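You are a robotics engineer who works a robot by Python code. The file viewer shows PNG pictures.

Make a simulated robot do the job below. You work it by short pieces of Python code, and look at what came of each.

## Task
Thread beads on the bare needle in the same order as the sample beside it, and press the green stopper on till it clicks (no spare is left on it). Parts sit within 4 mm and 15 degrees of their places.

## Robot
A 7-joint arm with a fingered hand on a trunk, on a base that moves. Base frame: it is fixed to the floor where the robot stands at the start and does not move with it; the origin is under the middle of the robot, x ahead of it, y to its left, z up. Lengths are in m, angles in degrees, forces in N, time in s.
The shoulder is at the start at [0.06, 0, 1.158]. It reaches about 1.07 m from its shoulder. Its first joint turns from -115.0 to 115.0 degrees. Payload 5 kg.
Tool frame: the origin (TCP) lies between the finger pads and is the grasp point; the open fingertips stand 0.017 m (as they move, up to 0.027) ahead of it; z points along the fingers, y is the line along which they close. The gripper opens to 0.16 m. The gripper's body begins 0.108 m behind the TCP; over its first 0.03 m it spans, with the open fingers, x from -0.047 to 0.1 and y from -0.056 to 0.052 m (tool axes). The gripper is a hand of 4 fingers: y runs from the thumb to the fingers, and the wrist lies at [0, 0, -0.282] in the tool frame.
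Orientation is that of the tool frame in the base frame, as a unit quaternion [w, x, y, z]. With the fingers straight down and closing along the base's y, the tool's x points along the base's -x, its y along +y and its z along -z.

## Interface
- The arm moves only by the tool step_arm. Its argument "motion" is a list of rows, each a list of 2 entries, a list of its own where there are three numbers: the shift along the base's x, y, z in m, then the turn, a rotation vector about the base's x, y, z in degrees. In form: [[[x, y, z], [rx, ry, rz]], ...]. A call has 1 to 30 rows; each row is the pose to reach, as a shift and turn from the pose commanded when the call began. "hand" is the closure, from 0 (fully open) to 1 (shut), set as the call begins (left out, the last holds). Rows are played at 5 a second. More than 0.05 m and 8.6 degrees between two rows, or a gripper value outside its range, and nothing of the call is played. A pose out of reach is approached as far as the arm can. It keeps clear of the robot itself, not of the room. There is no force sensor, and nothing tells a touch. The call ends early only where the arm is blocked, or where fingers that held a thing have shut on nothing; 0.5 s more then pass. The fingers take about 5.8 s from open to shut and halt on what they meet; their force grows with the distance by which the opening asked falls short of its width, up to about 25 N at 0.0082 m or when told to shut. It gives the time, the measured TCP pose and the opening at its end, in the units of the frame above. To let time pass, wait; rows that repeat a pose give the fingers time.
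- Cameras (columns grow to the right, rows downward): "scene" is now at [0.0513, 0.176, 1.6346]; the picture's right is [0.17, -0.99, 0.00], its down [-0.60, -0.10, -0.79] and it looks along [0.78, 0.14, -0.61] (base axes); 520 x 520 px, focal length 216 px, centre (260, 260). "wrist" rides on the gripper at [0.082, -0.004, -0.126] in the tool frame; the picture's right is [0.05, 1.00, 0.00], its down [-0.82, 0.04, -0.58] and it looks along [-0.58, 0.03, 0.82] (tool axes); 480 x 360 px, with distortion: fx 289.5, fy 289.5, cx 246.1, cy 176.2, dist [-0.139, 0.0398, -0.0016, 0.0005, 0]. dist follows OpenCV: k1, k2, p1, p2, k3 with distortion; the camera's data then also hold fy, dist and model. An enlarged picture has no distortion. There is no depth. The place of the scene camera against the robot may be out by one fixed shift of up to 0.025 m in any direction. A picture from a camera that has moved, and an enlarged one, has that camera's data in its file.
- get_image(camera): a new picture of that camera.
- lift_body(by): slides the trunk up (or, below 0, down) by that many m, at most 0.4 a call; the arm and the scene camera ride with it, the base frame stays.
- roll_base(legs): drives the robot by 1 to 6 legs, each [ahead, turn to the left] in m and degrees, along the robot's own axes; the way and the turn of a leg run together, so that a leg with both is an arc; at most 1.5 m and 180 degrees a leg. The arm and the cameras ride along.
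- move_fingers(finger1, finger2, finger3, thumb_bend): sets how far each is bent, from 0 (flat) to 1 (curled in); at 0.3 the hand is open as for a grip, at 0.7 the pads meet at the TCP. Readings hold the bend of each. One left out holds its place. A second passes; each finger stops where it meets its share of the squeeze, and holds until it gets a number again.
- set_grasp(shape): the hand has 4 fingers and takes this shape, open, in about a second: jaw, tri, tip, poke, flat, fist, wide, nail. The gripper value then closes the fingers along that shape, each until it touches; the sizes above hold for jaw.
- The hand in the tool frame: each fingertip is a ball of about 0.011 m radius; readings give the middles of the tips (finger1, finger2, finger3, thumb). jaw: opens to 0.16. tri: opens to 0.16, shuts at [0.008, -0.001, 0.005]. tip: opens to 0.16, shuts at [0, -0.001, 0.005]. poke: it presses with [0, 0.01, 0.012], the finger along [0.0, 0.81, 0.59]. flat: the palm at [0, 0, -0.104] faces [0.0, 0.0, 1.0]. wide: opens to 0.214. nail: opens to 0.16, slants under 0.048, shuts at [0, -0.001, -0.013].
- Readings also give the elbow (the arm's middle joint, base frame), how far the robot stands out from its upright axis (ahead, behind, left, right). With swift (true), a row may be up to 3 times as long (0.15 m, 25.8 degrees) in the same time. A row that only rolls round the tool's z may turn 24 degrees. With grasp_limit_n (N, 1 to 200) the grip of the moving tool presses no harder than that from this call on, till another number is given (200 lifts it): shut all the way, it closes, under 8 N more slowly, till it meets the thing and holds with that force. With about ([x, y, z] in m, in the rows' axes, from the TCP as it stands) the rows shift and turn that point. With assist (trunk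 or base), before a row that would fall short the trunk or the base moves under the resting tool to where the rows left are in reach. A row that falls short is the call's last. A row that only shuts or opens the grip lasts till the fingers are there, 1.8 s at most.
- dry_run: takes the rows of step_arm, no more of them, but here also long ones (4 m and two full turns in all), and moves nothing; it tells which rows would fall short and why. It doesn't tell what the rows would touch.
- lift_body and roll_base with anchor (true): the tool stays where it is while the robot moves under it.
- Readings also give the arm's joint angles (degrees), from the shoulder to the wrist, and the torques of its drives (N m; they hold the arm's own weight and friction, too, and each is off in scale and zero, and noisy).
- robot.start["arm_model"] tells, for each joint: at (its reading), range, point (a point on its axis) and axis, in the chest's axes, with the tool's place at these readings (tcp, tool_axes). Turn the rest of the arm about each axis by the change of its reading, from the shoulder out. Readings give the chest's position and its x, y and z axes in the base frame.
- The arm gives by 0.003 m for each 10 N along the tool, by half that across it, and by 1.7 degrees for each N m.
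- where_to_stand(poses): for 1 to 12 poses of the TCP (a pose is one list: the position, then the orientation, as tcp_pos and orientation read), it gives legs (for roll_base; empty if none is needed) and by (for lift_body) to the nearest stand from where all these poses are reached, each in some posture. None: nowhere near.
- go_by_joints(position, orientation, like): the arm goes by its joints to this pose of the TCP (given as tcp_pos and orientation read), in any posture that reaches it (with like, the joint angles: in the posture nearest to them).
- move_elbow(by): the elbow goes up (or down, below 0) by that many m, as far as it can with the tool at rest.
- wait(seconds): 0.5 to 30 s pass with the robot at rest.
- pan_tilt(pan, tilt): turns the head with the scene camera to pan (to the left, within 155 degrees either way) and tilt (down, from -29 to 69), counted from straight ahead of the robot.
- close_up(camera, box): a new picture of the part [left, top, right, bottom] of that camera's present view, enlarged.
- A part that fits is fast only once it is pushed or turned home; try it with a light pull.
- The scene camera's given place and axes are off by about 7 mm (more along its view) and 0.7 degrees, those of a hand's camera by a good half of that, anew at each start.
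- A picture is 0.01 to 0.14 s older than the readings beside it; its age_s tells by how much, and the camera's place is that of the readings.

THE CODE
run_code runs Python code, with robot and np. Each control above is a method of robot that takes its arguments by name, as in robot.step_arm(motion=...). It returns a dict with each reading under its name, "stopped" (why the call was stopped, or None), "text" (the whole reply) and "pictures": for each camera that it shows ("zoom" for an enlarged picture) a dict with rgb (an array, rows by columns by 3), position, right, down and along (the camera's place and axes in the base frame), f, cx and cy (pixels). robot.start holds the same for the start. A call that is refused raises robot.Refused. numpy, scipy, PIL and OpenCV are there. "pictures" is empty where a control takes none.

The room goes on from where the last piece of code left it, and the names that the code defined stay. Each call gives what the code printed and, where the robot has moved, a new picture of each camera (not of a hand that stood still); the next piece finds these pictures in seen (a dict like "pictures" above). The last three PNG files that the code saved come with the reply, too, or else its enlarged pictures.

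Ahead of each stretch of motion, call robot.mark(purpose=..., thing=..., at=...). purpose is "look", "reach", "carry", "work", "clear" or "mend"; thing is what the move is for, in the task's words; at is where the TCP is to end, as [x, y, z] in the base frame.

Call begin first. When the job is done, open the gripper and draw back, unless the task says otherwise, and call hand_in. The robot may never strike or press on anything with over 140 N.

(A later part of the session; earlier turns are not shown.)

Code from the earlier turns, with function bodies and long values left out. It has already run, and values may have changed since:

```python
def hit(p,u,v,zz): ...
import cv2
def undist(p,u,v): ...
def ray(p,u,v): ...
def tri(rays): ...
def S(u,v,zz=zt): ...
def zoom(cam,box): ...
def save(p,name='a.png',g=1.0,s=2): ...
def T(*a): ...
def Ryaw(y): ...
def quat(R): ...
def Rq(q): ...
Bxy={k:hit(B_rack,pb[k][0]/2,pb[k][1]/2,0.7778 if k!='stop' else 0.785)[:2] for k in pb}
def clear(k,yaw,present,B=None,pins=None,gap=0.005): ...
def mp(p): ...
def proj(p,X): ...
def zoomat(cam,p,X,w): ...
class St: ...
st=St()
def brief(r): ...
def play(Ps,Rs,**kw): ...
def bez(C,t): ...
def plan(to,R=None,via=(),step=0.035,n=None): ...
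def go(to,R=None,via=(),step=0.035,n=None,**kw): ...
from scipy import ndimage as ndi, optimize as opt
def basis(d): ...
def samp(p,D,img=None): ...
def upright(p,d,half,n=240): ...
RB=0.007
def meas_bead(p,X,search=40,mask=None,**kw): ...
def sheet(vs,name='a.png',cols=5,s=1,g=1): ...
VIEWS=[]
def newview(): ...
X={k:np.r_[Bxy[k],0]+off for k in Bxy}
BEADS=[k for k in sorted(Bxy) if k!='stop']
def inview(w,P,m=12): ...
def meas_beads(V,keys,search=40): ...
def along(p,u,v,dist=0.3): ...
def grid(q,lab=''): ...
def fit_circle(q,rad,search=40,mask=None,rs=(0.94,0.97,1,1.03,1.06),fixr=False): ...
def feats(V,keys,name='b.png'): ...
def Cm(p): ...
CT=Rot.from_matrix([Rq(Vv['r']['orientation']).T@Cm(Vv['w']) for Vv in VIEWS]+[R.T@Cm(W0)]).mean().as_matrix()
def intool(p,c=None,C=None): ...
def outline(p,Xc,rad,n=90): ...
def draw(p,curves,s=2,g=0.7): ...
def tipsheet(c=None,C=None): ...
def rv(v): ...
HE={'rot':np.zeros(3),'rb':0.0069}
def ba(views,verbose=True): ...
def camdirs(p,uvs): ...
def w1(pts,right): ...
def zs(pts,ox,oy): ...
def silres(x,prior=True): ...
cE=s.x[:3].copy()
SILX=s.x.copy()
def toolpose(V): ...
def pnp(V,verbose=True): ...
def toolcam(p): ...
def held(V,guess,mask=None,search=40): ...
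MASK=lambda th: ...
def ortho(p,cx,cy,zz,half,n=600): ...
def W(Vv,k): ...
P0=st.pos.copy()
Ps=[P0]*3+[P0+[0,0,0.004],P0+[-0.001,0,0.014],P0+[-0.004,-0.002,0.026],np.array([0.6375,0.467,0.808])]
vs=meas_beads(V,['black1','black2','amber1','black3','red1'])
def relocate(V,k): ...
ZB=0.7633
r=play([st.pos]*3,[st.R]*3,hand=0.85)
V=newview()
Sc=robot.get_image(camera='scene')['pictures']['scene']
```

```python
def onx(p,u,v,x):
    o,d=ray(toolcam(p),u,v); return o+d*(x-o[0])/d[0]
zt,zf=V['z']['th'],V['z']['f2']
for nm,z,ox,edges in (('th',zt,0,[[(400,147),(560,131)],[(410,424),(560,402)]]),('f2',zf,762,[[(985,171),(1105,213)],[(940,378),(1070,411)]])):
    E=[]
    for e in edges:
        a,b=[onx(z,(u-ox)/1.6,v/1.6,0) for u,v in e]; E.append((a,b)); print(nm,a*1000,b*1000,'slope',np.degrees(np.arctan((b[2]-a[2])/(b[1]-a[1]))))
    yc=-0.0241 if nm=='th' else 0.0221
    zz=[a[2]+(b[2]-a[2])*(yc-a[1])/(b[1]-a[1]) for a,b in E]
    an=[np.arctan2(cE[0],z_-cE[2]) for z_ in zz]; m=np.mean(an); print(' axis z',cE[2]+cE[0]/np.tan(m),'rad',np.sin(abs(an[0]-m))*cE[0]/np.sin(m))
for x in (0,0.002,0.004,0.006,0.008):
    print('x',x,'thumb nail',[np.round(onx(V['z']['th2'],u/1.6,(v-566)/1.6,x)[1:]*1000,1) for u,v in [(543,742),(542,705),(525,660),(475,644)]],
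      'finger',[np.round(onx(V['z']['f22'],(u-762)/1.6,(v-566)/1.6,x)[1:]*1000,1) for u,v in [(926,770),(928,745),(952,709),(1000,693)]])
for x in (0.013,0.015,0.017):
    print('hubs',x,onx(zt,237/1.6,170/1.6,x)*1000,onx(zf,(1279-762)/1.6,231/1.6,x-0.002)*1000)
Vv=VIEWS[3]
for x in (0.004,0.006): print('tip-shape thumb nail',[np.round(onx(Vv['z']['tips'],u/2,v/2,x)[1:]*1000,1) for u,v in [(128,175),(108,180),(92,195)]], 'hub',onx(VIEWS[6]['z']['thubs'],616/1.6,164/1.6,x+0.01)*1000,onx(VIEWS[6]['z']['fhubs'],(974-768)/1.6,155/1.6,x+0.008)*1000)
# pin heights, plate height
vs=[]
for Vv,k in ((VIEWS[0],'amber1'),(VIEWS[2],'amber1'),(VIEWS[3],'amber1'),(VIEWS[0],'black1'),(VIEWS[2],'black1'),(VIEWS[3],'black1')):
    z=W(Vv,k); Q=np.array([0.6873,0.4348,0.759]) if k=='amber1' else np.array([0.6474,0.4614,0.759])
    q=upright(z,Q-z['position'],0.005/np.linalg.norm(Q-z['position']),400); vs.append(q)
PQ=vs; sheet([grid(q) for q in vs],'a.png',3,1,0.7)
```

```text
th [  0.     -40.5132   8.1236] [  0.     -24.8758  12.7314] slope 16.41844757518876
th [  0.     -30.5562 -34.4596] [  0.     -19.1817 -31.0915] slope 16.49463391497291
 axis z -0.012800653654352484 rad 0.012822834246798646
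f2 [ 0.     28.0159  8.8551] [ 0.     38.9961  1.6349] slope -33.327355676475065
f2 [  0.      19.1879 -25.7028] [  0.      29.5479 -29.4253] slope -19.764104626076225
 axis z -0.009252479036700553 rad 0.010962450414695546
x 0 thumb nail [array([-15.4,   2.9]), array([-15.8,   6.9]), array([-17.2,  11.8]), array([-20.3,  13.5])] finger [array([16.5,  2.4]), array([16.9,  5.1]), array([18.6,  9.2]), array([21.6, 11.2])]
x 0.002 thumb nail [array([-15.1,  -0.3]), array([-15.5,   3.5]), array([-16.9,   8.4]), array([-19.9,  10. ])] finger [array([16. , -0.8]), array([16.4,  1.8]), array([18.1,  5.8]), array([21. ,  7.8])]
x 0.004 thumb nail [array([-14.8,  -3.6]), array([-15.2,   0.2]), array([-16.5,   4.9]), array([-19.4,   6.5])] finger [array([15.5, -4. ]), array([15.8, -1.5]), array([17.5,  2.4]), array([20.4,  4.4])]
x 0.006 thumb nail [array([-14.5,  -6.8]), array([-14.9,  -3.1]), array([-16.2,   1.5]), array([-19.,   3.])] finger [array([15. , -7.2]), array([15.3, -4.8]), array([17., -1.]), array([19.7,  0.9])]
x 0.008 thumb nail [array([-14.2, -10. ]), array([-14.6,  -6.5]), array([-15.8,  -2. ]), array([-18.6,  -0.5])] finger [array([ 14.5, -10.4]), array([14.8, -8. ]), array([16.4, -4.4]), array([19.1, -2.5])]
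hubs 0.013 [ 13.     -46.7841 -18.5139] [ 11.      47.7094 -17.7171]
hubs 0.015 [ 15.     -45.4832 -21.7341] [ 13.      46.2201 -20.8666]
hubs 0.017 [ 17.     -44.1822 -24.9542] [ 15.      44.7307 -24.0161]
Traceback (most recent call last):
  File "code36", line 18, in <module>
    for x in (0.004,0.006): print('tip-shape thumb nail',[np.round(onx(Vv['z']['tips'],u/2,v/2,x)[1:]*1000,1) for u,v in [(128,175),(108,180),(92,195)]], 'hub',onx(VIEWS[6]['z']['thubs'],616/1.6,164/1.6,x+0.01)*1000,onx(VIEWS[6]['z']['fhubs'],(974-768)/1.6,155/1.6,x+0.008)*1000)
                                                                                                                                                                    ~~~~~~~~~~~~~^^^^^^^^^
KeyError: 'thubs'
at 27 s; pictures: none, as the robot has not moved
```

```python
vs=[]
for Vv,k in ((VIEWS[0],'amber1'),(VIEWS[2],'amber1'),(VIEWS[3],'amber1'),(VIEWS[0],'black1'),(VIEWS[2],'black1'),(VIEWS[4],'held')):
    z=W(Vv,k); Q=np.array([0.6873,0.4348,0.759]) if k=='amber1' else np.array([0.6474,0.4614,0.759])
    q=upright(z,Q-z['position'],0.005/np.linalg.norm(Q-z['position']),400); vs.append(q); print(np.degrees(np.arcsin(-q['along'][2])))
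PQ=vs; sheet([grid(q) for q in vs],'a.png',3,1,0.7)
```

```text
53.92558468715936
61.91446002674254
57.9318575274708
50.83317252883102
65.94436758976096
62.1803351372623
at 27 s; pictures: a.png
```

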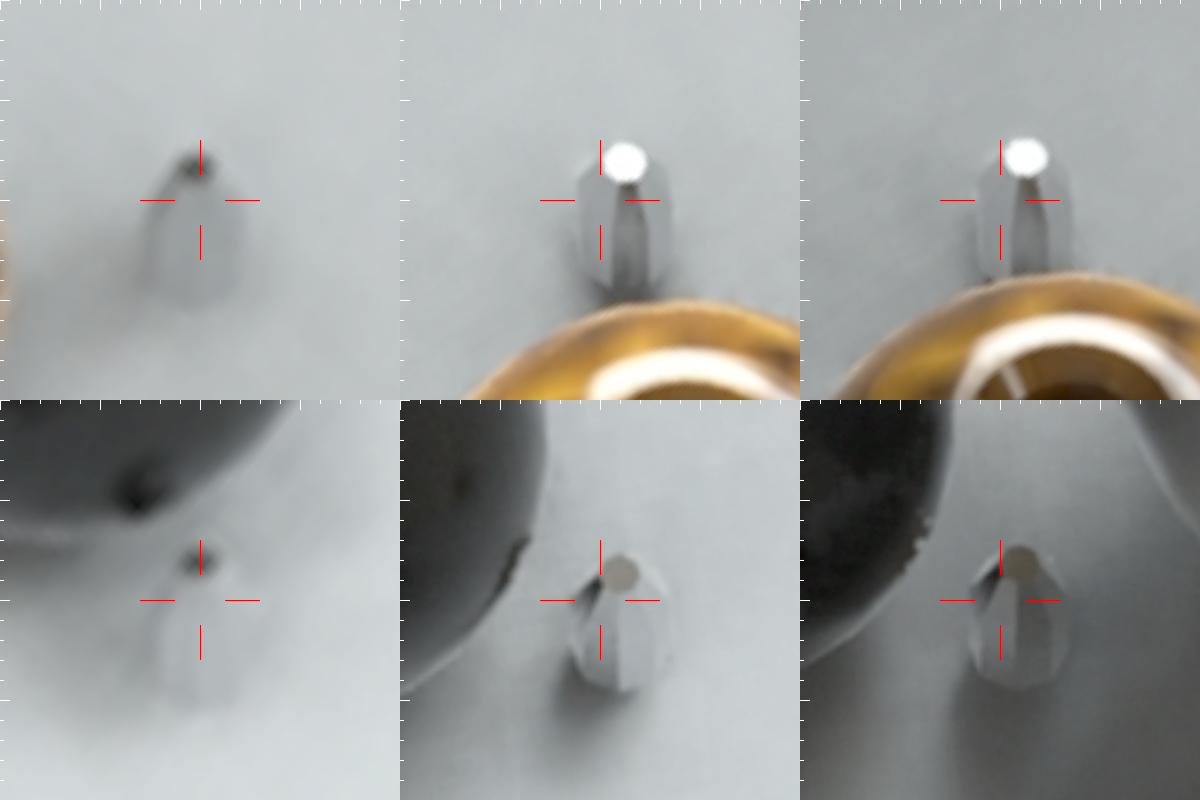

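```python
pt1=tri([ray(PQ[0],196,166),ray(PQ[1],225,162),ray(PQ[2],226,157)]); pt2=tri([ray(PQ[3],199,163),ray(PQ[4],220,173),ray(PQ[5],220,164)]); print(pt1,pt2)
# scene map -> wrist map
ks=[k for k in Bxy if k not in('stop','blue1','black1')]
A=np.linalg.lstsq(np.array([np.r_[Bxy[k],1] for k in ks]),np.array([X[k][:2] for k in ks]),rcond=None)[0]
X['blue1']=np.r_[np.r_[Bxy['blue1'],1]@A,ZB]; X['stop']=np.r_[np.r_[Bxy['stop'],1]@A,ZB+0.0075]; print(X['blue1'],X['stop'])
G=[(1,1,pt1[0]),(0,0,pt2[0]),(2,1,X['red1']),(3,0,X['white1']),(4,0,X['white2'])]
co=np.linalg.lstsq(np.array([[i,j,1] for i,j,_ in G],float),np.array([g[2][:2] for g in G]),rcond=None)[0]; print(co,np.linalg.norm(co[:2],axis=1))
PINS=np.array([[i,j,1] for i in range(7) for j in (0,1)]+[[7,.5,1]])@co
ZP=(pt1[0][2]+pt2[0][2])/2-0.0045; print('plate',ZP)
def handdist(Q,g):
    # Q: points in the tool frame; distance to thumb/finger in the nail shape
    out=[]
    for s,rad,zc,sl,L,rk,hk in ((-1,0.0128,-0.013,16.5,0.0235,0.014,0.0135),(1,0.0108,-0.012,19,0.026,0.012,0.012)):
        c=np.array([0,s*(g/2+rad-0.0005),zc]); ax=np.array([0,s*np.cos(np.radians(sl)),-np.sin(np.radians(sl))]); bk=np.array([0,s*np.sin(np.radians(sl)),np.cos(np.radians(sl))])
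        D=Q-c; t=np.clip(D@ax,0,L); out.append(np.linalg.norm(D-t[:,None]*ax,axis=1)-rad)
        K=D-ax*L; out.append(np.hypot(np.maximum(np.hypot(K[:,1],K[:,2])-rk,0),np.maximum(abs(K[:,0])-hk,0)))
        e=np.c_[abs(D[:,0])-rad*0.62,abs(-D@ax-(rad-0.004)/2)-(rad+0.004)/2,abs(D@bk-rad+0.0002)-0.001]
        out.append(np.linalg.norm(np.maximum(e,0),axis=1)+np.minimum(e.max(1),0))
    return np.min(out,0)
def clear(k,yaw,present,h=0.0025,g0=0.017):
    R=Ryaw(yaw); tcp=np.r_[X[k][:2],ZP+0.0035+h]
    O=np.array([np.r_[X[j][:2],ZB] for j in present if j!=k]+[[9,9,9]]); rr=np.array([0.0095 if j=='stop' else 0.007 for j in present if j!=k]+[0])
    Pn=np.c_[PINS,np.full(len(PINS),ZP+0.0034)]
    cb=min((handdist((O-tcp)@R,g)-rr).min() for g in np.linspace(0.006,g0,4))
    cp=min((handdist((Pn-tcp)@R,g)-0.0012).min() for g in np.linspace(0.006,g0,7))
    return cb*1000,cp*1000
PRESENT=sorted(Bxy)
ys=list(range(-60,171,10)); print('      ',' '.join('%6d'%y for y in ys))
for k in PRESENT: print('%-6s'%k,' '.join('%3.0f/%2.0f'%clear(k,y,PRESENT) for y in ys))
```

```text
(array([0.6873, 0.4341, 0.7614]), [np.float64(3.920493070248159e-05), np.float64(3.5582670161806914e-05), np.float64(1.2382431634759831e-05)]) (array([0.6476, 0.4608, 0.7614]), [np.float64(0.00013471644182190532), np.float64(1.9884754504572008e-05), np.float64(0.00011580828534143478)])
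[0.6905 0.4746 0.7633] [0.7041 0.2385 0.7708]
[[ 0.0042 -0.0315]
 [ 0.0354  0.0048]
 [ 0.6476  0.4608]] [0.0318 0.0357]
plate 0.7568920315004508
          -60    -50    -40    -30    -20    -10      0     10     20     30     40     50     60     70     80     90    100    110    120    130    140    150    160    170
amber1   2/-1   1/-1  -3/-1  -6/-1  -6/ 0  -6/ 2  -6/ 3  -4/ 3  -6/ 2  -6/ 3  -6/ 3  -5/ 3  -1/ 2  -0/ 0  -2/-1  -2/-2  -0/-2   2/-2   5/-2   2/-2  -2/-2  -4/-2  -4/-1  -4/ 1
amber2  -6/ 0  -6/-0  -3/ 2   1/ 4  -2/ 4  -3/ 2  -4/ 3  -5/ 3  -6/ 2  -5/ 4  -4/ 6  -1/ 5   1/ 2   1/ 1  -1/-1  -5/-1  -8/-1  -7/-1  -8/-1  -8/-1  -4/ 0  -1/ 3  -4/ 5  -5/ 4
black1   4/ 0  10/ 2   9/ 3   5/ 5   1/ 6  -2/ 5  -3/ 3  -4/ 1  -3/-0  -1/-2   1/-2   1/-2   0/-2   2/-2   2/-2   1/-2   1/-2   1/-2   1/-1   7/ 0  11/ 2   8/ 4   4/ 6   1/ 5
black2   5/-1   9/-1  10/ 1   8/ 2   4/ 4   1/ 5  -1/ 5  -2/ 3  -2/ 1  -2/-0  -2/-1  -2/-2  -2/-2  -3/-2  -4/-2  -4/-2  -3/-2  -1/-2   2/-2   7/-1   8/-0   5/ 1   1/ 3  -2/ 3
black3  -4/-2  -1/-2  -2/-2  -4/-0  -4/ 1  -4/ 3  -4/ 5  -1/ 6   1/ 6   0/ 4  -1/ 3  -1/ 1  -1/-0  -4/-1  -8/-1  -8/-1  -8/-1  -8/-1  -5/-1  -2/-1  -3/-0  -6/ 1  -6/ 3  -6/ 4
blue1    1/-2   7/-2   1/-2  -1/-2  -1/-2  -1/-2  -1/-2   3/-0  10/ 1  16/ 3  22/ 4  24/ 6  18/ 5  11/ 4   5/ 2   3/ 1   4/-0   4/-1   4/-1  10/-1   4/-1   1/-1   2/-1   2/-1
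blue2   -1/-1   2/-1   1/-1   0/-0  -4/ 1  -5/ 3  -5/ 4  -5/ 4  -4/ 3  -5/ 3  -5/ 3  -5/ 3  -6/ 2  -3/ 0   1/-2  -1/-2  -2/-2  -0/-2   2/-2  -1/-2  -2/-2  -2/-2  -2/ 0  -3/ 2
blue3   -8/-2  -8/-2  -4/-2  -4/-2  -4/-2  -4/-1  -4/-0  -3/ 1   1/ 2  -3/ 4  -3/ 4  -3/ 4  -3/ 3  -2/ 2   0/ 0  -4/-1  -6/-1  -6/-1  -6/-1  -6/-1  -3/-1  -1/-1  -1/-1  -1/-1
red1    -5/ 5  -2/ 5  -1/ 5  -1/ 5  -1/ 5   3/ 3  -1/ 4  -2/ 4  -4/ 3  -3/ 4  -4/ 5  -3/ 5   1/ 5  -3/ 5  -6/ 5  -6/ 5  -6/ 5  -6/ 5  -4/ 5  -1/ 5   2/ 5   1/ 5   2/ 5   3/ 3
red2     1/-2   2/-2   1/-1   2/ 1  -2/ 3  -4/ 4  -4/ 3  -4/ 4  -4/ 3  -1/ 1   1/-0   2/-1   2/-1   2/-1   1/-1   1/-1   1/-1   1/-1   4/-1   4/-1   4/ 1   4/ 2   0/ 4  -1/ 5
red3     1/-1  -1/-0  -2/ 1  -2/ 2  -2/ 3  -2/ 3  -2/ 3  -2/ 3  -1/ 1   2/ 0   5/-1   4/-1   4/-1   3/-1   1/-1   1/-1   1/-1   1/-1   4/-1   3/ 0   1/ 1   0/ 3  -2/ 4  -4/ 5
stop    15/-0  10/ 1   4/ 3   1/ 5   1/ 5   1/ 4   1/ 2  -1/ 1  -1/-1  -0/-1   2/-1   4/-1   9/-1  12/-1  15/-1  18/-1  20/-1  18/-1  13/ 0   7/ 2   1/ 4  -2/ 5  -2/ 5  -2/ 3
white1   2/ 5   1/ 5   2/ 5   1/ 5  -1/ 5  -4/ 3  -4/ 4  -5/ 4  -4/ 3  -3/ 4   2/ 5   1/ 5   2/ 5   1/ 5  -2/ 5  -2/ 5  -2/ 5  -2/ 5  -1/ 5  -1/ 5  -1/ 5  -2/ 5  -3/ 5  -4/ 3
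white2   4/ 5   4/ 5   1/ 5  -2/ 5  -2/ 5  -3/ 3  -2/ 4  -3/ 4  -2/ 3  -2/ 4  -2/ 5  -2/ 5  -2/ 5   0/ 5  -2/ 5  -2/ 5  -2/ 5  -2/ 5   1/ 5   2/ 5   1/ 5   1/ 5  -0/ 5  -4/ 3
white3   2/-1   5/-1   4/-1   1/-1   0/ 0  -1/ 2   0/ 3   1/ 3   4/ 3  -1/ 3  -2/ 3  -2/ 2  -2/ 1  -2/-1  -2/-2  -3/-2  -4/-2  -2/-2  -1/-2   2/-2   1/-2  -2/-2  -2/-1  -3/ 1
at 27 s; pictures: none, as the robot has not moved
```

```python
cG=np.array([0.082,-0.004,-0.126]); DC=CT.T@(cE-cG)
def fixcam(p):
    if not p.get('fixed'): p['position']=np.array(p['position'])+Cm(p)@DC; p['fixed']=True
    return p
for Vv in VIEWS:
    fixcam(Vv['w'])
    for z in Vv['z'].values(): fixcam(z)
sh=Ryaw(58)@(cE-cG); print(sh)
old={k:X[k].copy() for k in X}
for k in X: X[k]=X[k]+sh
ba([v for v in VIEWS if v['obs']],False)
sh=np.mean([X[k]-old[k] for k in ('black2','amber1','black1_0')],0); print(sh, X['white2']-old['white2'])
for k in ('black1','blue1','stop'): X[k]=old[k]+sh
PINS=PINS+sh[:2]; ZB=X['black2'][2]; ZP=ZB-0.0064; print(ZB,X['tip'])
def zoom(cam,box):
    p=robot.close_up(camera=cam,box=[float(b) for b in box])['pictures']['zoom']
    return fixcam(p) if cam=='wrist' else p
def newview():
    w=fixcam(robot.get_image(camera='wrist')['pictures']['wrist'])
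    V={'w':w,'r':{k:v for k,v in st.r.items() if k!='pictures'},'cmd':st.pos.copy(),'Rcmd':st.R.copy(),'z':{},'obs':{},'ang':{}}; VIEWS.append(V); return V
def occluded(V,Q,rad=0.0075):
    w=V['w']; R=Cm(w)@CT.T; d=R.T@(Q-w['position']); L=np.linalg.norm(d); d=d/L
    t=np.linspace(0.03,min(L-0.01,0.22),120); Pt=cE+t[:,None]*d; ft=np.array(V['r']['fingertips']); m=1
    segs=[]
    for i,s,r_ in ((3,-1,0.015),(1,1,0.013)):
        a=ft[i]; b=a+[0,s*0.024,-0.008]; c=b+[0,s*0.024,-0.034]; e=np.array([0,s*0.04,-0.115]); segs+=[(a,b,r_-0.001),(b,c,r_+0.004),(c,e,r_+0.006)]
    for i in (0,2): segs.append((ft[i],np.array([ft[i][0],0.045,-0.11]),0.016))
    for a,b,r_ in segs:
        u=np.clip((Pt-a)@(b-a)/((b-a)@(b-a)),0,1); m=min(m,(np.linalg.norm(Pt-a-u[:,None]*(b-a),axis=1)-r_-rad*t/L).min())
    return m<0
def survey(skip=(),extra=(),verbose=False):
    V=newview(); w=V['w']; vs=[]
    for k in PRESENT:
        if k=='stop' or k in skip: continue
        dist=np.linalg.norm(X[k]-w['position']); px=290*RB/dist*1.3
        if not inview(w,X[k],px+3) or (k not in extra and occluded(V,X[k])): continue
        p=zoomat('wrist',w,X[k],max(72,px*5)); d,a,e,vis=meas_bead(p,X[k],30)
        ok=e<0.6 and abs(np.sin(a)*dist-HE['rb'])<0.0003
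        if ok: V['obs'][k]=d; V['ang'][k]=a; V['z'][k]=p
        else: print('not fitted',k,round(e,2),round(1000*np.sin(a)*dist,2))
        cv2.putText(vis,k+('' if ok else ' X'),(4,16),0,0.5,(255,255,0)); vs.append(vis)
    V['vs']=vs
    return V
OFF=np.mean([toolpose(v)[0]-v['cmd'] for v in (VIEWS[1],VIEWS[2])],0); print('OFF',OFF)
robot.mark(purpose='reach',thing='black bead',at=[float(a) for a in X['black1']])
r=go(X['black1']+[0,0,0.022]-OFF,140)
V=survey(); sheet(V['vs'],g=0.7); p_,R_=pnp(V)
```

```text
[ 0.0007  0.0023 -0.0002]
he rot [ 0.2054 -0.2068  0.1011] [0.1013 0.0876 0.1106] rb 6.874788660234495 0.017896513603155143 cost 52.743660490278224
[ 0.001   0.0033 -0.0017] [ 0.001   0.0028 -0.0017]
0.7615535303159074 [0.8059 0.3264 0.916 ]
OFF [0.     0.0006 0.0003]
t 30.3 tcp [0.638  0.4666 0.7828] cmd [0.638  0.4669 0.7832] rot err [0.08 0.22 0.01] open 0.0243 f2 [ 0.0002  0.0221 -0.0118] th [ 0.     -0.0241 -0.013 ] stopped None
pnp dl [0.65 1.09 0.49] [ 0.027 -0.051  0.072] {'amber1': 0.06, 'black1': 0.12, 'black2': 0.05, 'black3': 0.02, 'blue1': 0.19}
tool [0.6384 0.4688 0.7828] tool-cmd mm [ 0.33  1.85 -0.4 ] rot [-0.03  0.06  0.1 ]
at 30 s; pictures: scene, wrist, a.png
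```

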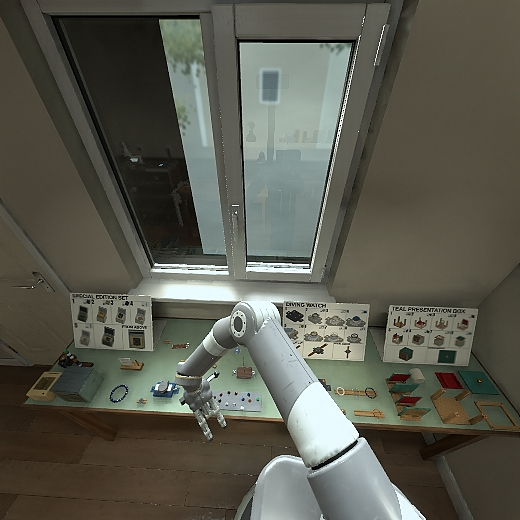

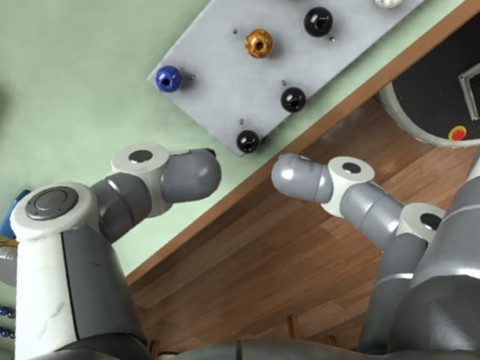

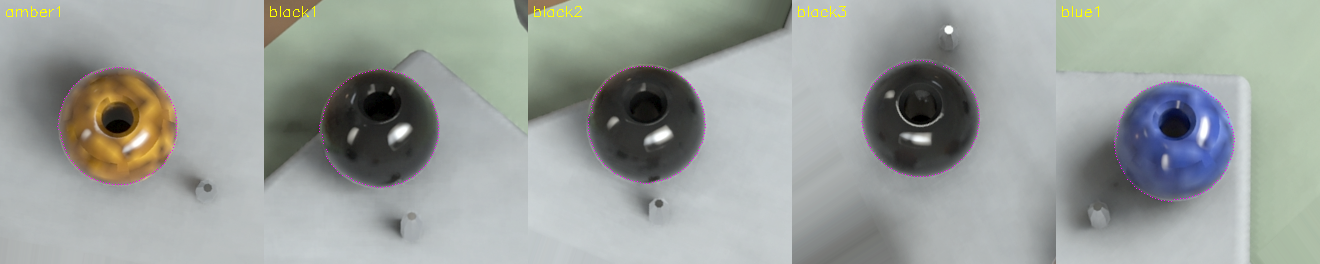

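```python
Vr=[v for v in VIEWS if 'obs_black1' in v][0]; Vr['obs']['black1'],Vr['ang']['black1']=Vr['obs_black1']
def rebundle():
    global ZB,ZP,PINS
    ba([v for v in VIEWS if v['obs']],False); ZB=np.mean([X[k][2] for k in BEADS]); ZP=ZB-0.0064
    P_=[]
    for vi,k,q,uv in ((0,'amber1',PQ[0],(196,166)),(2,'amber1',PQ[1],(225,162)),(3,'amber1',PQ[2],(226,157)),(0,'black1',PQ[3],(199,163)),(2,'black1',PQ[4],(220,173))): pass
    G=[(1,1,X['amber1']+(pt1[0]-old['amber1'])),(0,0,X['black1_0']+(pt2[0]-old['black1_0'])),(2,1,X['red1']),(3,0,X['white1']),(4,0,X['white2'])]
    co=np.linalg.lstsq(np.array([[i,j,1] for i,j,_ in G],float),np.array([g[2][:2] for g in G]),rcond=None)[0]; print('pitch',np.linalg.norm(co[:2],axis=1)*1000,'ZB',ZB,'tip',X['tip'],'foot',X['foot'])
    PINS=np.array([[i,j,1] for i in range(7) for j in (0,1)]+[[7,.5,1]])@co
rebundle(); p_,R_=pnp(V)
GB=np.array([0,0.001,-0.002])
r=go(st.pos+X['black1']-R_@GB-p_,step=0.009,hand=0.9); print(r['joint torques'])
V=survey(); p_,R_=pnp(V); print('bead in tool',R_.T@(X['black1']-p_)*1000)
V['z']['tips']=zoom('wrist',[190,120,310,210]); save(V['z']['tips'],'b.png',0.6,2)
```

```text
he rot [ 0.3104 -0.2624  0.2007] [0.0806 0.0789 0.1073] rb 6.864654664632152 0.016886417163911625 cost 84.83315263492528
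pitch [31.9291 35.8172] ZB 0.7616049454909983 tip [0.8056 0.3258 0.9162] foot [0.8056 0.3258 0.7669]
pnp dl [ 0.2   0.74 -0.39] [-0.01  -0.013  0.038] {'amber1': 0.07, 'black1': 0.18, 'black2': 0.21, 'black3': 0.06, 'blue1': 0.0}
tool [0.6378 0.4684 0.782 ] tool-cmd mm [-0.17  1.46 -1.27] rot [-0.06  0.09  0.07]
t 31.5 tcp [0.6391 0.4645 0.7614] cmd [0.639  0.4659 0.7609] rot err [0.08 0.22 0.01] open 0.0154 f2 [ 0.0001  0.0175 -0.0119] th [ 0.0006 -0.0197 -0.0143] stopped None
[-0.4, -26.51, 8.5, -3.9, 0.01, -0.01, 0.07]
pnp dl [ 0.2   1.65 -0.92] [-0.013  0.024 -0.041] {'amber1': 0.06, 'black2': 0.19, 'black3': 0.09, 'blue1': 0.13}
tool [0.6384 0.4664 0.7597] tool-cmd mm [-0.56  0.5  -1.2 ] rot [-0.06  0.12  0.01]
bead in tool [-0.3192  0.0148 -1.9374]
at 31 s; pictures: scene, wrist, b.png
```

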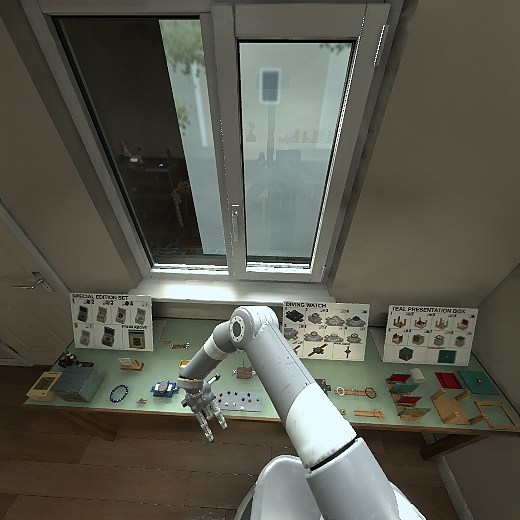

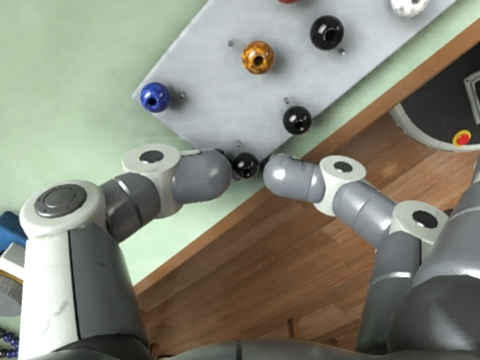

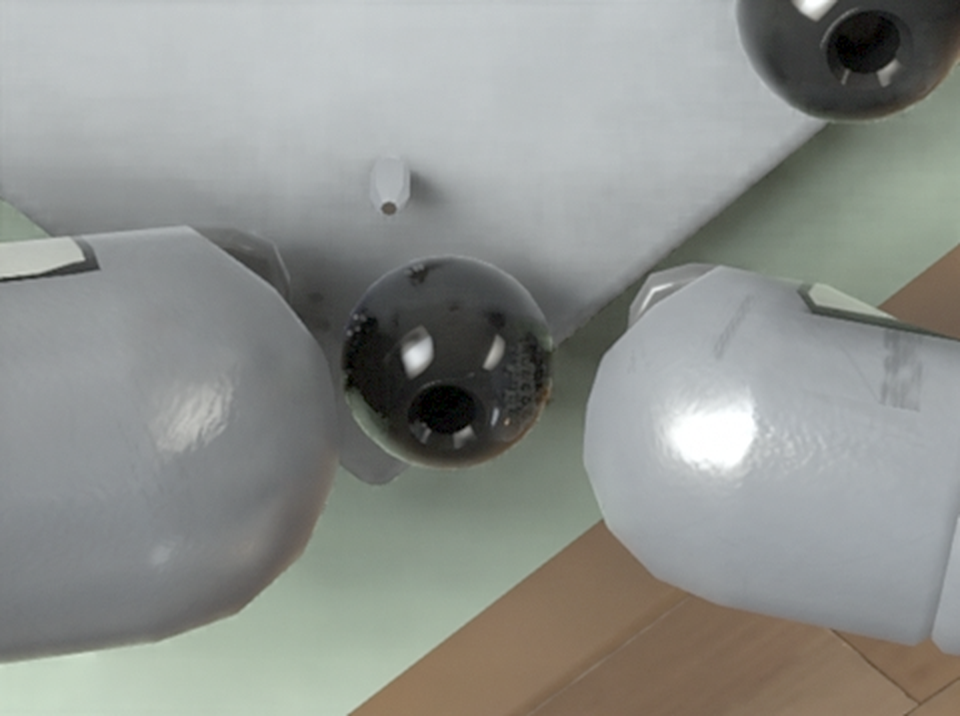

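```python
r=play([st.pos],[st.R],hand=1.0,grasp_limit_n=5); print(r['joint torques'],r['bend'],r['fingertips'])
V=survey(skip=['black1']); p_,R_=pnp(V)
V['z']['tips']=zoom('wrist',[190,120,310,210]); save(V['z']['tips'],'b.png',0.6,2)
```

```text
t 32.8 tcp [0.6395 0.4646 0.7617] cmd [0.639  0.4659 0.7609] rot err [0.08 0.22 0.01] open 0.0064 f2 [ 0.0003  0.0132 -0.0121] th [-0.0009 -0.0172 -0.0141] stopped None
[-0.35, -26.71, 8.8, -3.49, 0.07, 0.01, 0.12] [0.12, 0.73, 0.12, 0.59] [[0.03, 0.1124, -0.0063], [0.0003, 0.0132, -0.0121], [-0.0301, 0.1129, -0.006], [-0.0009, -0.0172, -0.0141]]
pnp dl [ 0.2   1.65 -1.1 ] [-0.013  0.023 -0.04 ] {'amber1': 0.05, 'black2': 0.18, 'black3': 0.09, 'blue1': 0.13}
tool [0.6388 0.4666 0.7599] tool-cmd mm [-0.19  0.66 -1.  ] rot [-0.04  0.09 -0.  ]
at 33 s; pictures: scene, wrist, b.png
```

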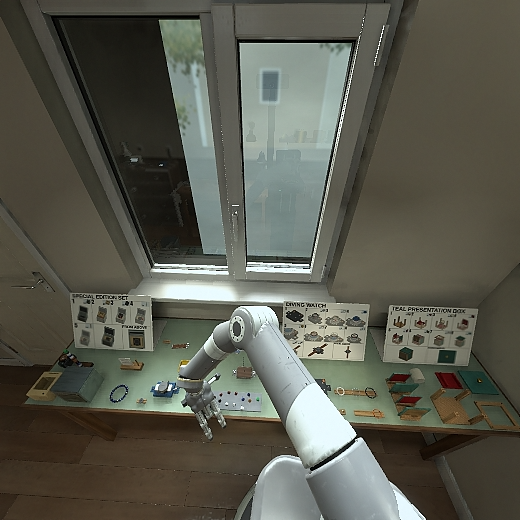

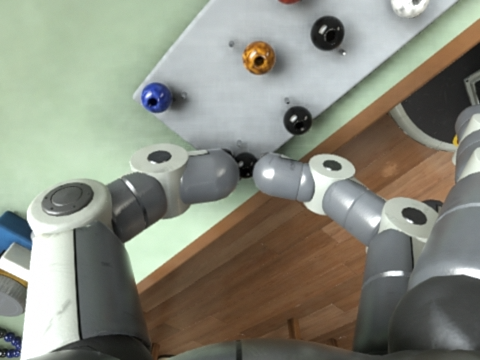

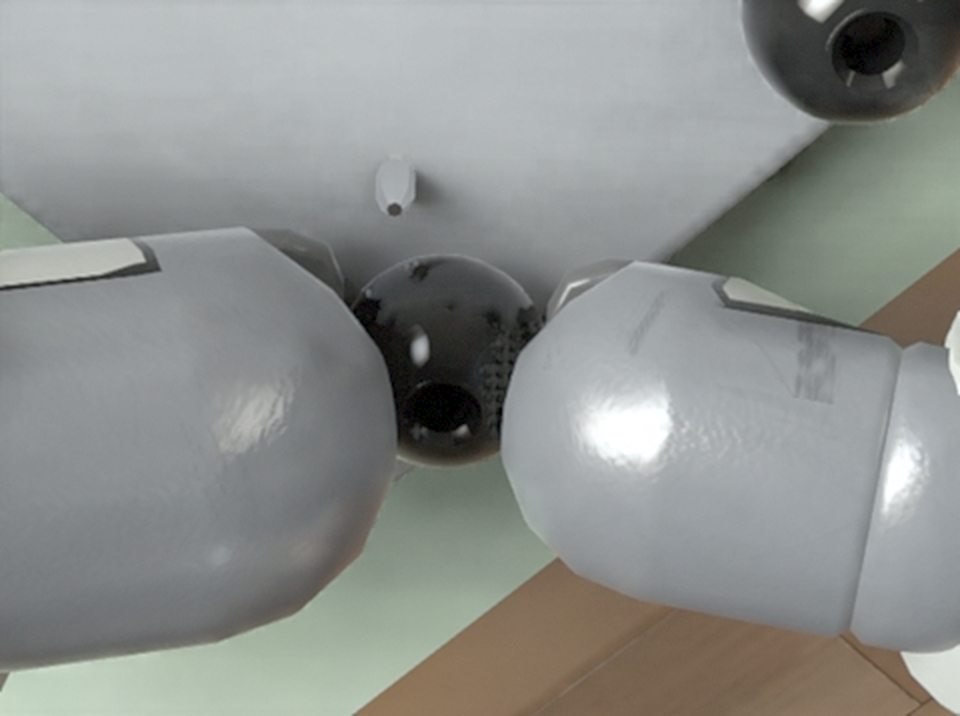

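```python
robot.mark(purpose='carry',thing='black bead',at=[0.8056,0.3258,0.91])
r=play([st.pos+[0,0,0.002],st.pos+[0,0,0.004]],[st.R]*2); print(r['joint torques'],r['bend'],r['fingertips'])
V=survey(skip=['black1']); p_,R_=pnp(V)
V['z']['tips']=zoom('wrist',[190,120,310,210]); save(V['z']['tips'],'b.png',0.6,2)
```

```text
t 33.7 tcp [0.6397 0.466  0.7652] cmd [0.639  0.4659 0.7649] rot err [0.08 0.22 0.01] open 0.0062 f2 [ 0.0003  0.0132 -0.0121] th [-0.0009 -0.0172 -0.0141] stopped None
[-0.25, -26.02, 8.79, -3.21, 0.14, 0.16, 0.0] [0.21, 0.73, 0.22, 0.59] [[0.0301, 0.1017, 0.0028], [0.0003, 0.0132, -0.0121], [-0.0305, 0.1013, 0.0023], [-0.0009, -0.0172, -0.0141]]
pnp dl [0.03 0.5  0.57] [-0.006  0.028  0.019] {'amber1': 0.08, 'black2': 0.17, 'black3': 0.12, 'blue1': 0.12}
tool [0.6388 0.4666 0.7644] tool-cmd mm [-0.18  0.61 -0.49] rot [ 0.02  0.07 -0.06]
at 34 s; pictures: scene, wrist, b.png
```

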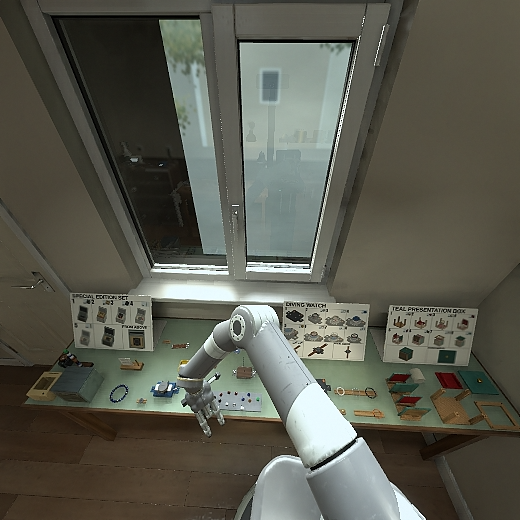

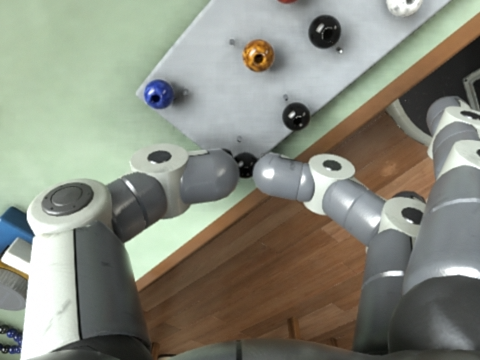

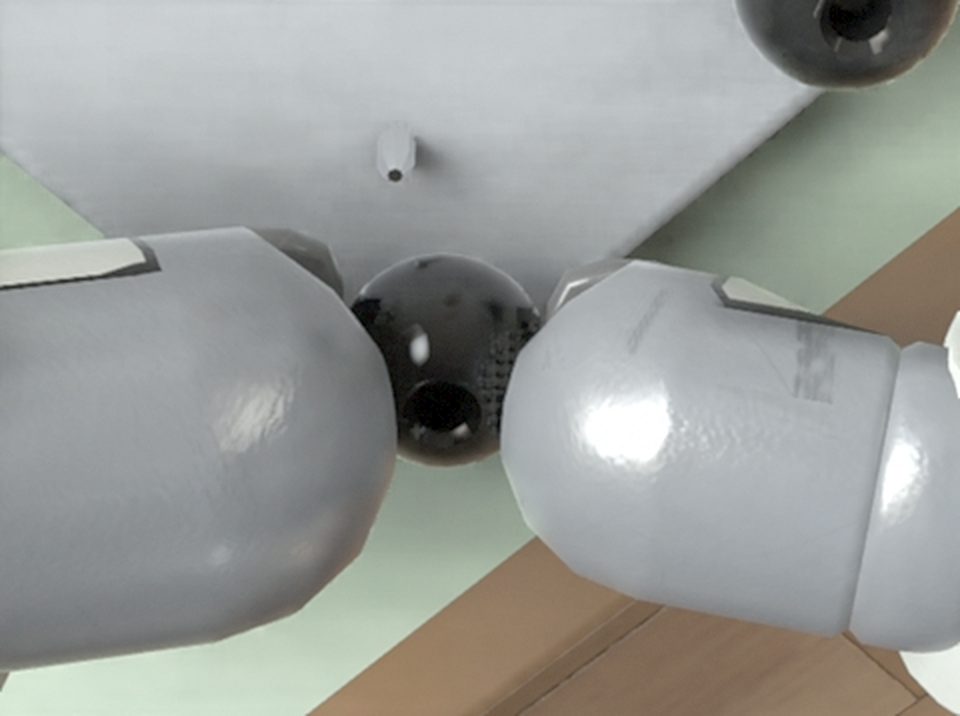

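```python
Vlift=V
r=go([0.8056,0.3258,0.944],135,via=[st.pos+[0,0,0.12],[0.70,0.415,0.975],[0.79,0.339,0.975]]); print(r['bend'],r['fingertips'])
PRESENT.remove('black1')
V=survey(); p_,R_=pnp(V)
V['z']['tips']=zoom('wrist',[190,120,310,210]); save(V['z']['tips'],'a.png',0.6,2)
feats(V,[k for k in ['tip','foot','disc','screwR','screwL','dial'] if inview(V['w'],X[k])])
```

```text
t 37.1 tcp [0.8063 0.3275 0.9467] cmd [0.8056 0.3258 0.944 ] rot err [-0.04 -0.11 -0.28] open 0.0061 f2 [ 0.0003  0.0132 -0.0121] th [-0.0009 -0.0172 -0.0141] stopped None
[0.22, 0.73, 0.22, 0.59] [[0.0305, 0.1005, 0.0025], [0.0003, 0.0132, -0.0121], [-0.0305, 0.1013, 0.0023], [-0.0009, -0.0172, -0.0141]]
pnp dl [-0.58 -0.03  0.79] [-0.015  0.069  0.023] {'amber2': 0.01, 'black2': 0.02, 'blue2': 0.07, 'blue3': 0.05, 'red3': 0.03, 'white3': 0.09}
tool [0.8057 0.328  0.9442] tool-cmd mm [0.13 2.18 0.23] rot [-0.14 -0.21 -0.25]
at 37 s; pictures: scene, wrist, a.png, b.png
```

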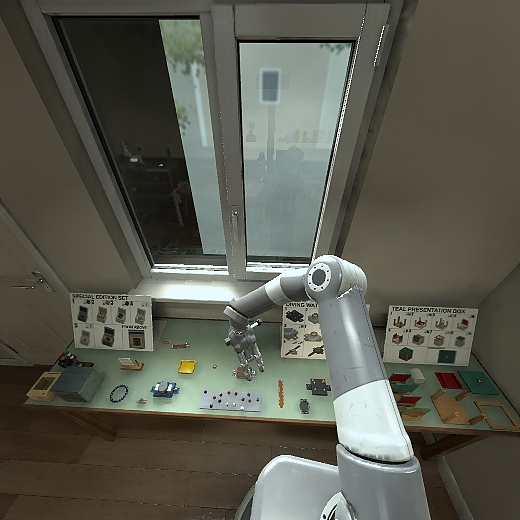

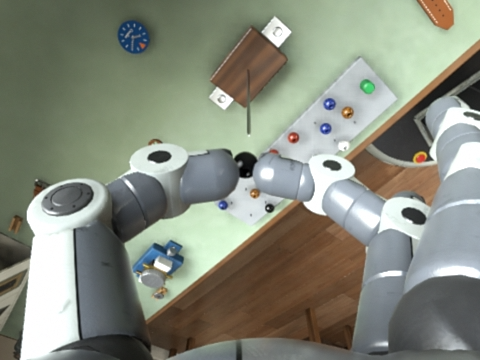

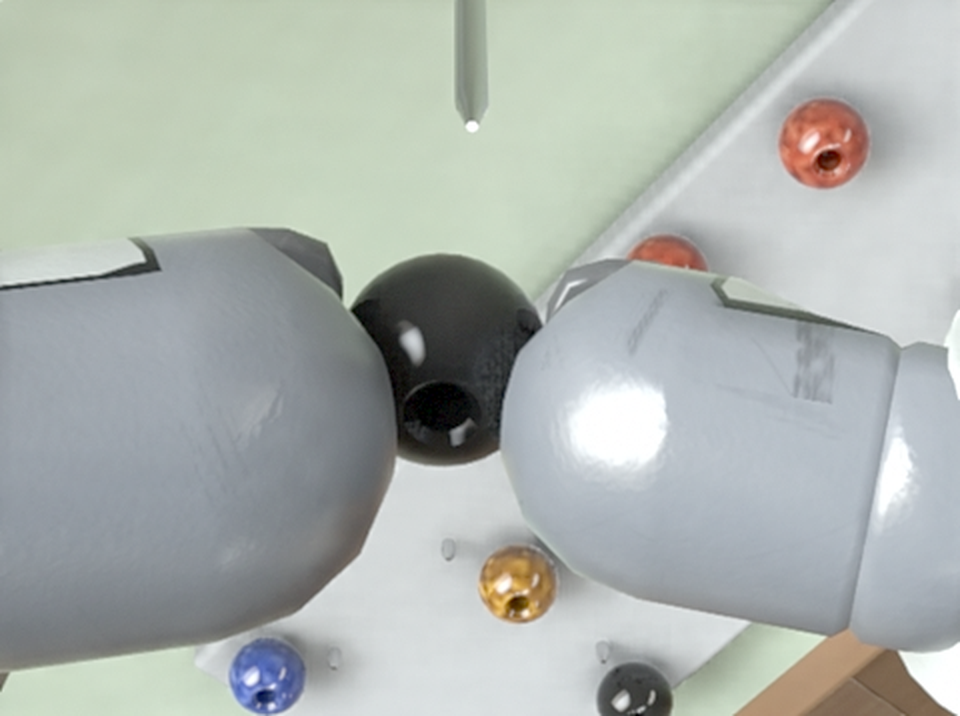

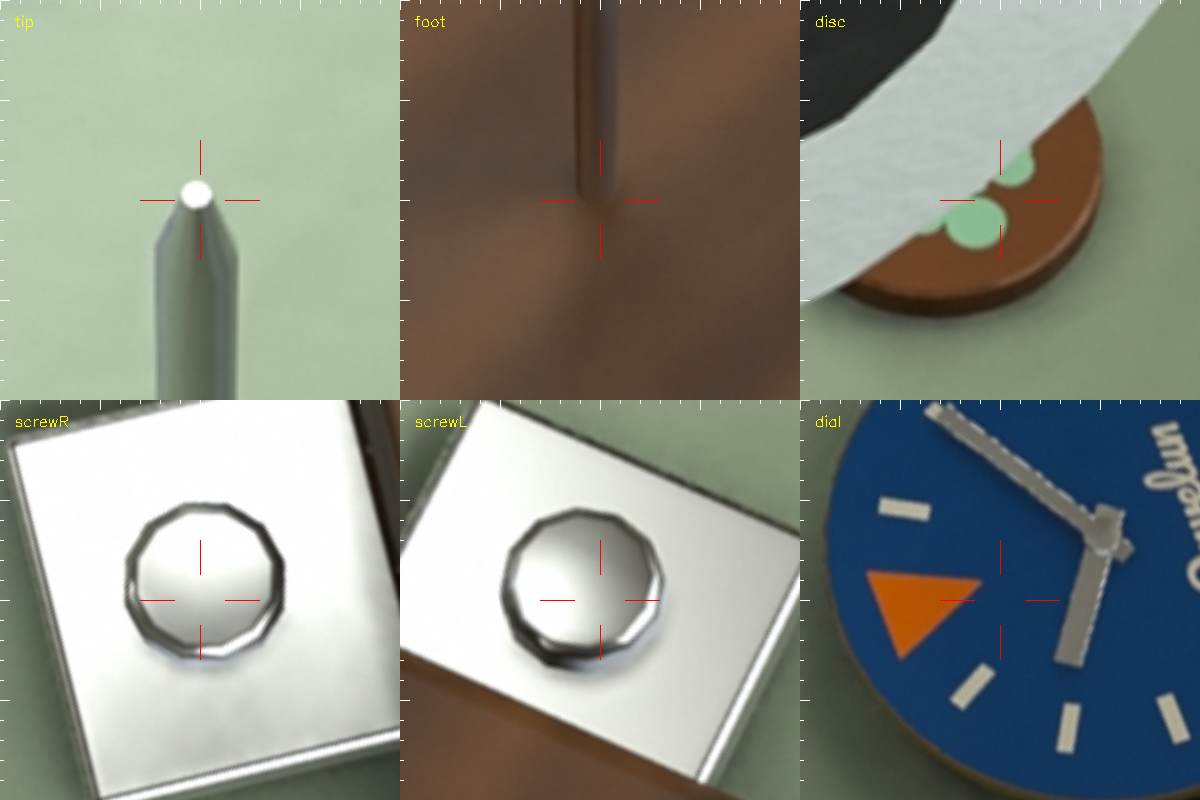

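```python
for k,uv in {'tip':(196.5,194.5),'foot':(196.5,187),'screwR':(205,179),'screwL':(183,180),'dial':(183,181)}.items():
    V['obs'][k]=ray(V['q'][k],*uv)[1]
meas_beads(V,['amber1','blue1'])
from scipy.sparse import lil_matrix
def ba2(views,free):
    keys=sorted({k for V in views for k in V['obs']}); nv=len(views); bk=[keys.index(k) for k in keys if k in BEADS]
    x0=np.r_[HE['rot'],HE['rb'],np.zeros(5),np.concatenate([V.get('dl',np.zeros(6)) for V in views]),np.concatenate([X[k] for k in keys])]
    pre=[(Cm(V['w']),[keys.index(k) for k in V['obs']],np.array([Cm(V['w']).T@d for d in V['obs'].values()]),np.array([V['ang'].get(k,0) for k in V['obs']])) for V in views]
    def f(x,det=False):
        Re=rv(x[:3]); P=x[9+6*nv:].reshape(-1,3); res=[x[:3]/np.radians(0.4),x[4:9]/np.array(free)]; DL=x[9:9+6*nv].reshape(-1,6); RR=rv(DL[:,3:])
        for i,V in enumerate(views):
            dl=DL[i]; C0,ix,D,an=pre[i]; C=RR[i]@C0@Re; c=V['w']['position']+dl[:3]
            u=D[:,:2]/D[:,2:]; u=u*(1+x[4]+np.array([0,x[5]]))*(1+x[8]*(u**2).sum(1))[:,None]+x[6:8]; D=np.c_[u,np.ones(len(u))]; D/=np.linalg.norm(D,axis=1)[:,None]
            res+=[dl[:3]/0.0007,dl[3:]/np.radians(0.05)]
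            Q=(P[ix]-c)@C; n=np.linalg.norm(Q,axis=1); e=(Q/n[:,None]-D)*n[:,None]
            res.append(e.ravel()/0.00005); res.append(((np.sin(an)*(1+x[4])*n-x[3])/0.0001)[an>0])
            if det: print('view',i,np.round(dl[:3]*1000,1),{k:round(float(a),2) for k,a in zip(V['obs'],np.linalg.norm(e,axis=1)*1000) if a>0.07})
        zb=P[bk,2]; res.append((zb-zb.mean())/0.00005)
        res.append((P[keys.index('tip'),:2]-P[keys.index('foot'),:2])/0.0002); res.append((P.ravel()-x0[9+6*nv:])/0.05)
        return np.concatenate(res)
    s=opt.least_squares(f,x0,x_scale=1e-3,loss='soft_l1',f_scale=2,max_nfev=15); x=s.x; f(x,True); sd=np.sqrt(np.diag(np.linalg.inv(s.jac.T@s.jac)))
    P=dict(zip(keys,x[9+6*nv:].reshape(-1,3)))
    print('cost',s.cost,'rot',np.degrees(x[:3]),'rb',x[3],'intr',x[4:9],sd[4:9],'needle',(P['tip']-P['foot'])*1000,'pitch',np.linalg.norm(P['white1']-P['white2']),'tip-cam',(rv(x[9+6*nv-3:9+6*nv])@pre[-1][0]@rv(x[:3])).T@(P['tip']-views[-1]['w']['position']-x[9+6*nv-6:9+6*nv-3]))
vv=[v for v in VIEWS if v['obs']]
ba2(vv,[1e-6]*5); ba2(vv,[0.02,1e-6,1e-6,1e-6,1e-6]); ba2(vv,[0.02]*5)
```

```text
amber1 r 6.800 e 0.55 off [-1.67  0.15]
blue1 r 6.831 e 0.34 off [-1.6  0.7]
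view 0 [-0.4 -0.7 -1.2] {'amber1': 0.09, 'blue2': 0.08, 'red2': 0.07, 'foot': 0.14, 'screwR': 0.14, 'screwL': 0.2, 'black1_0': 0.11}
view 1 [ 0.1  0.4 -0.3] {'amber1': 0.12, 'screwR': 0.09, 'screwL': 0.11}
view 2 [-0.1  0.1 -0.9] {}
view 3 [ 0.3 -0.2  0.1] {}
view 4 [-0.7 -0.   0.7] {}
view 5 [ 1.2 -1.4 -0.3] {}
view 6 [-0.3 -0.5  0. ] {}
view 7 [-1.3 -0.6  0.1] {}
view 8 [ 0.  -0.6  1.2] {'black2': 0.18, 'red1': 0.1, 'black1': 0.4}
view 9 [0.4 0.6 0.2] {'black1': 0.26, 'blue1': 0.12}
view 10 [ 0.4  1.5 -0.4] {}
view 11 [ 0.4  1.5 -0.5] {}
view 12 [0.2 0.4 1.2] {}
view 13 [-0.5 -0.1  0.2] {'foot': 0.08}
cost 109.76809856367474 rot [ 0.243  -0.2255  0.2087] rb 0.006851674831737515 intr [ 0.  0.  0. -0.  0.] [0. 0. 0. 0. 0.] needle [ -0.0053   0.0525 148.6342] pitch 0.03185009761604288 tip-cam [ 0.0018 -0.0241  0.1712]
view 0 [-0.4 -0.7 -1.2] {'amber1': 0.09, 'blue2': 0.08, 'red2': 0.07, 'foot': 0.14, 'screwR': 0.14, 'screwL': 0.2, 'black1_0': 0.11}
view 1 [ 0.1  0.4 -0.3] {'amber1': 0.12, 'screwR': 0.09, 'screwL': 0.11}
view 2 [-0.1  0.1 -0.9] {}
view 3 [ 0.3 -0.2  0.1] {}
view 4 [-0.7 -0.   0.7] {}
view 5 [ 1.2 -1.4 -0.3] {}
view 6 [-0.3 -0.5  0. ] {}
view 7 [-1.3 -0.6  0.2] {}
view 8 [ 0.  -0.6  1.2] {'black2': 0.18, 'red1': 0.1, 'black1': 0.4}
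view 9 [0.4 0.6 0.3] {'black1': 0.26, 'blue1': 0.12}
view 10 [ 0.4  1.5 -0.4] {}
view 11 [ 0.4  1.5 -0.5] {}
view 12 [0.2 0.4 1.2] {}
view 13 [-0.5 -0.1  0.2] {'foot': 0.08}
cost 109.76717969274944 rot [ 0.2424 -0.2259  0.209 ] rb 0.006852115392351033 intr [ 0.0001  0.      0.     -0.      0.    ] [0.0017 0.     0.     0.     0.    ] needle [ -0.0059   0.0525 148.6389] pitch 0.031851434188562386 tip-cam [ 0.0018 -0.0241  0.1711]
view 0 [-0.5 -0.4 -0.6] {'amber1': 0.09, 'blue2': 0.07, 'red2': 0.08, 'foot': 0.14, 'screwR': 0.14, 'screwL': 0.19, 'black1_0': 0.1}
view 1 [0.2 0.5 0.1] {'amber1': 0.11, 'screwR': 0.08, 'screwL': 0.11}
view 2 [ 0.   0.1 -0.9] {}
view 3 [ 0.4 -0.2 -0.1] {}
view 4 [-0.6 -0.1  0.6] {}
view 5 [ 1.3 -1.4 -0.4] {}
view 6 [-0.2 -0.6 -0.1] {}
view 7 [-1.2 -0.7  0. ] {}
view 8 [ 0.1 -0.7  1.2] {'black2': 0.18, 'red1': 0.1, 'black1': 0.39}
view 9 [0.4 0.5 0.2] {'black1': 0.26, 'blue1': 0.12}
view 10 [ 0.3  1.4 -0.5] {}
view 11 [ 0.3  1.4 -0.7] {}
view 12 [0.2 0.3 1. ] {}
view 13 [-1.   0.   0.5] {'foot': 0.08}
cost 107.93677090199412 rot [ 0.0185 -0.2372  0.2246] rb 0.006847271444031683 intr [-0.0034  0.002   0.0003 -0.0064  0.0008] [0.0032 0.0013 0.0009 0.0037 0.0013] needle [  0.0165   0.0523 149.1785] pitch 0.031789401411793074 tip-cam [ 0.0018 -0.0252  0.1714]
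at 37 s; pictures: 214_zoom.png, 215_zoom.png
```

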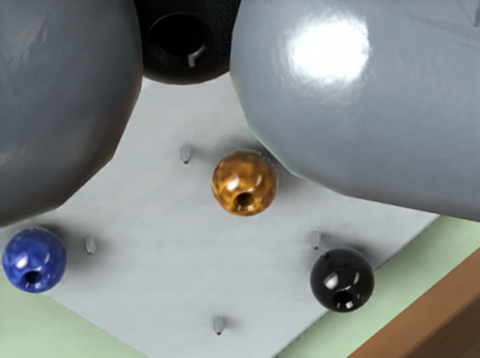

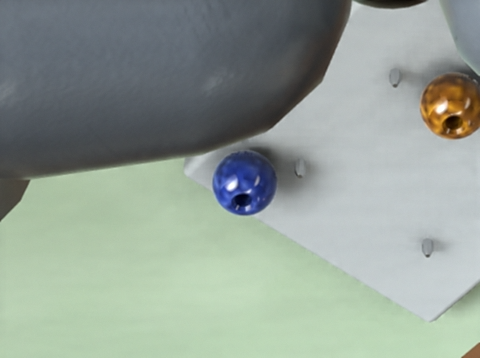

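```python
Vr['obs'].pop('black1'); Vr['ang'].pop('black1')
rebundle()
s=opt.least_squares(silres,SILX,x_scale=np.r_[[1e-3]*5,.1,.1,[.1]*6,[1e-3]*12]); print('cE refit',s.x[:3]*1000,'used',cE*1000)
for Vv in VIEWS[10:12]:
    p_,R_=pnp(Vv,False); print('bead in tool at pick',R_.T@(X['black1']-p_)*1000)
MASK=lambda th:((th>38)&(th<142))|((th>248)&(th<296))
p_,R_=pnp(V)
b,vis=held(V,np.array([0,-0.0005,-0.002]),MASK,20)
print('tip in tool',R_.T@(X['tip']-p_)*1000,'bead-tip world',(p_+R_@b-X['tip'])*1000)
d,a=V['held']; b2=cE+d*(-0.0018-cE[2])/d[2]; print(b2*1000,(p_+R_@b2-X['tip'])*1000)
def ring(p,c,ax,rad,n=36):
    ax=np.array(ax,float); ax/=np.linalg.norm(ax); e1=np.cross(ax,[0,1,0.]); e1/=np.linalg.norm(e1); e2=np.cross(ax,e1); t=np.linspace(0,2*np.pi,n,endpoint=False)
    return proj(p,c+rad*(np.outer(np.cos(t),e1)+np.outer(np.sin(t),e2)))
zt=toolcam(V['z']['held']); q=upright(zt,b-cE,0.06,400)
ims=[draw(q,[outline(q,b,HE['rb']),ring(q,b-[0,0,0.0063],[0,0,1],0.0024),ring(q,b-[0,0,0.0055],[0,0,1],0.0017)],1.3,0.45)]
for Vv,k in ((VIEWS[3],'amber1'),(VIEWS[1],'white1')):
    z=W(Vv,k); q=upright(z,X[k]-z['position'],0.0088/np.linalg.norm(X[k]-z['position']),400)
    ims.append(draw(q,[outline(q,X[k],HE['rb']),ring(q,X[k]+[0,0,0.0063],[0,0,1],0.0024),ring(q,X[k]+[0,0,0.0055],[0,0,1],0.0017)],1.3,0.7))
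sheet(ims,'a.png',3)
```

```text
he rot [ 0.2879 -0.2791  0.166 ] [0.047  0.0514 0.0709] rb 6.850406648395648 0.014371929931738118 cost 97.58095434148618
pitch [31.9053 35.8097] ZB 0.7616478665485651 tip [0.8055 0.3257 0.9159] foot [0.8055 0.3257 0.767 ]
cE refit [  79.6752   -3.1315 -126.0829] used [  79.6644   -3.4217 -125.8474]
bead in tool at pick [ 0.6678  0.8991 21.3022]
bead in tool at pick [-1.0203 -0.2035 -1.3234]
pnp dl [-0.51 -0.15  0.41] [-0.032  0.11   0.041] {'amber2': 0.02, 'black2': 0.02, 'blue2': 0.04, 'blue3': 0.01, 'red3': 0.02, 'white3': 0.07, 'tip': 0.01, 'foot': 0.08, 'screwR': 0.06, 'screwL': 0.07, 'dial': 0.01, 'amber1': 0.06, 'blue1': 0.05}
tool [0.8057 0.3278 0.9439] tool-cmd mm [ 0.09  2.01 -0.13] rot [-0.16 -0.17 -0.24]
held bead in tool mm [-0.02 -0.45 -2.45] e 0.10
tip in tool [ 1.2531  1.6026 28.0123] bead-tip world [ 0.4733  2.4322 30.4571]
[-0.4359 -0.436  -1.8   ] [ 0.1686  2.7173 29.8056]
at 37 s; pictures: a.png
```

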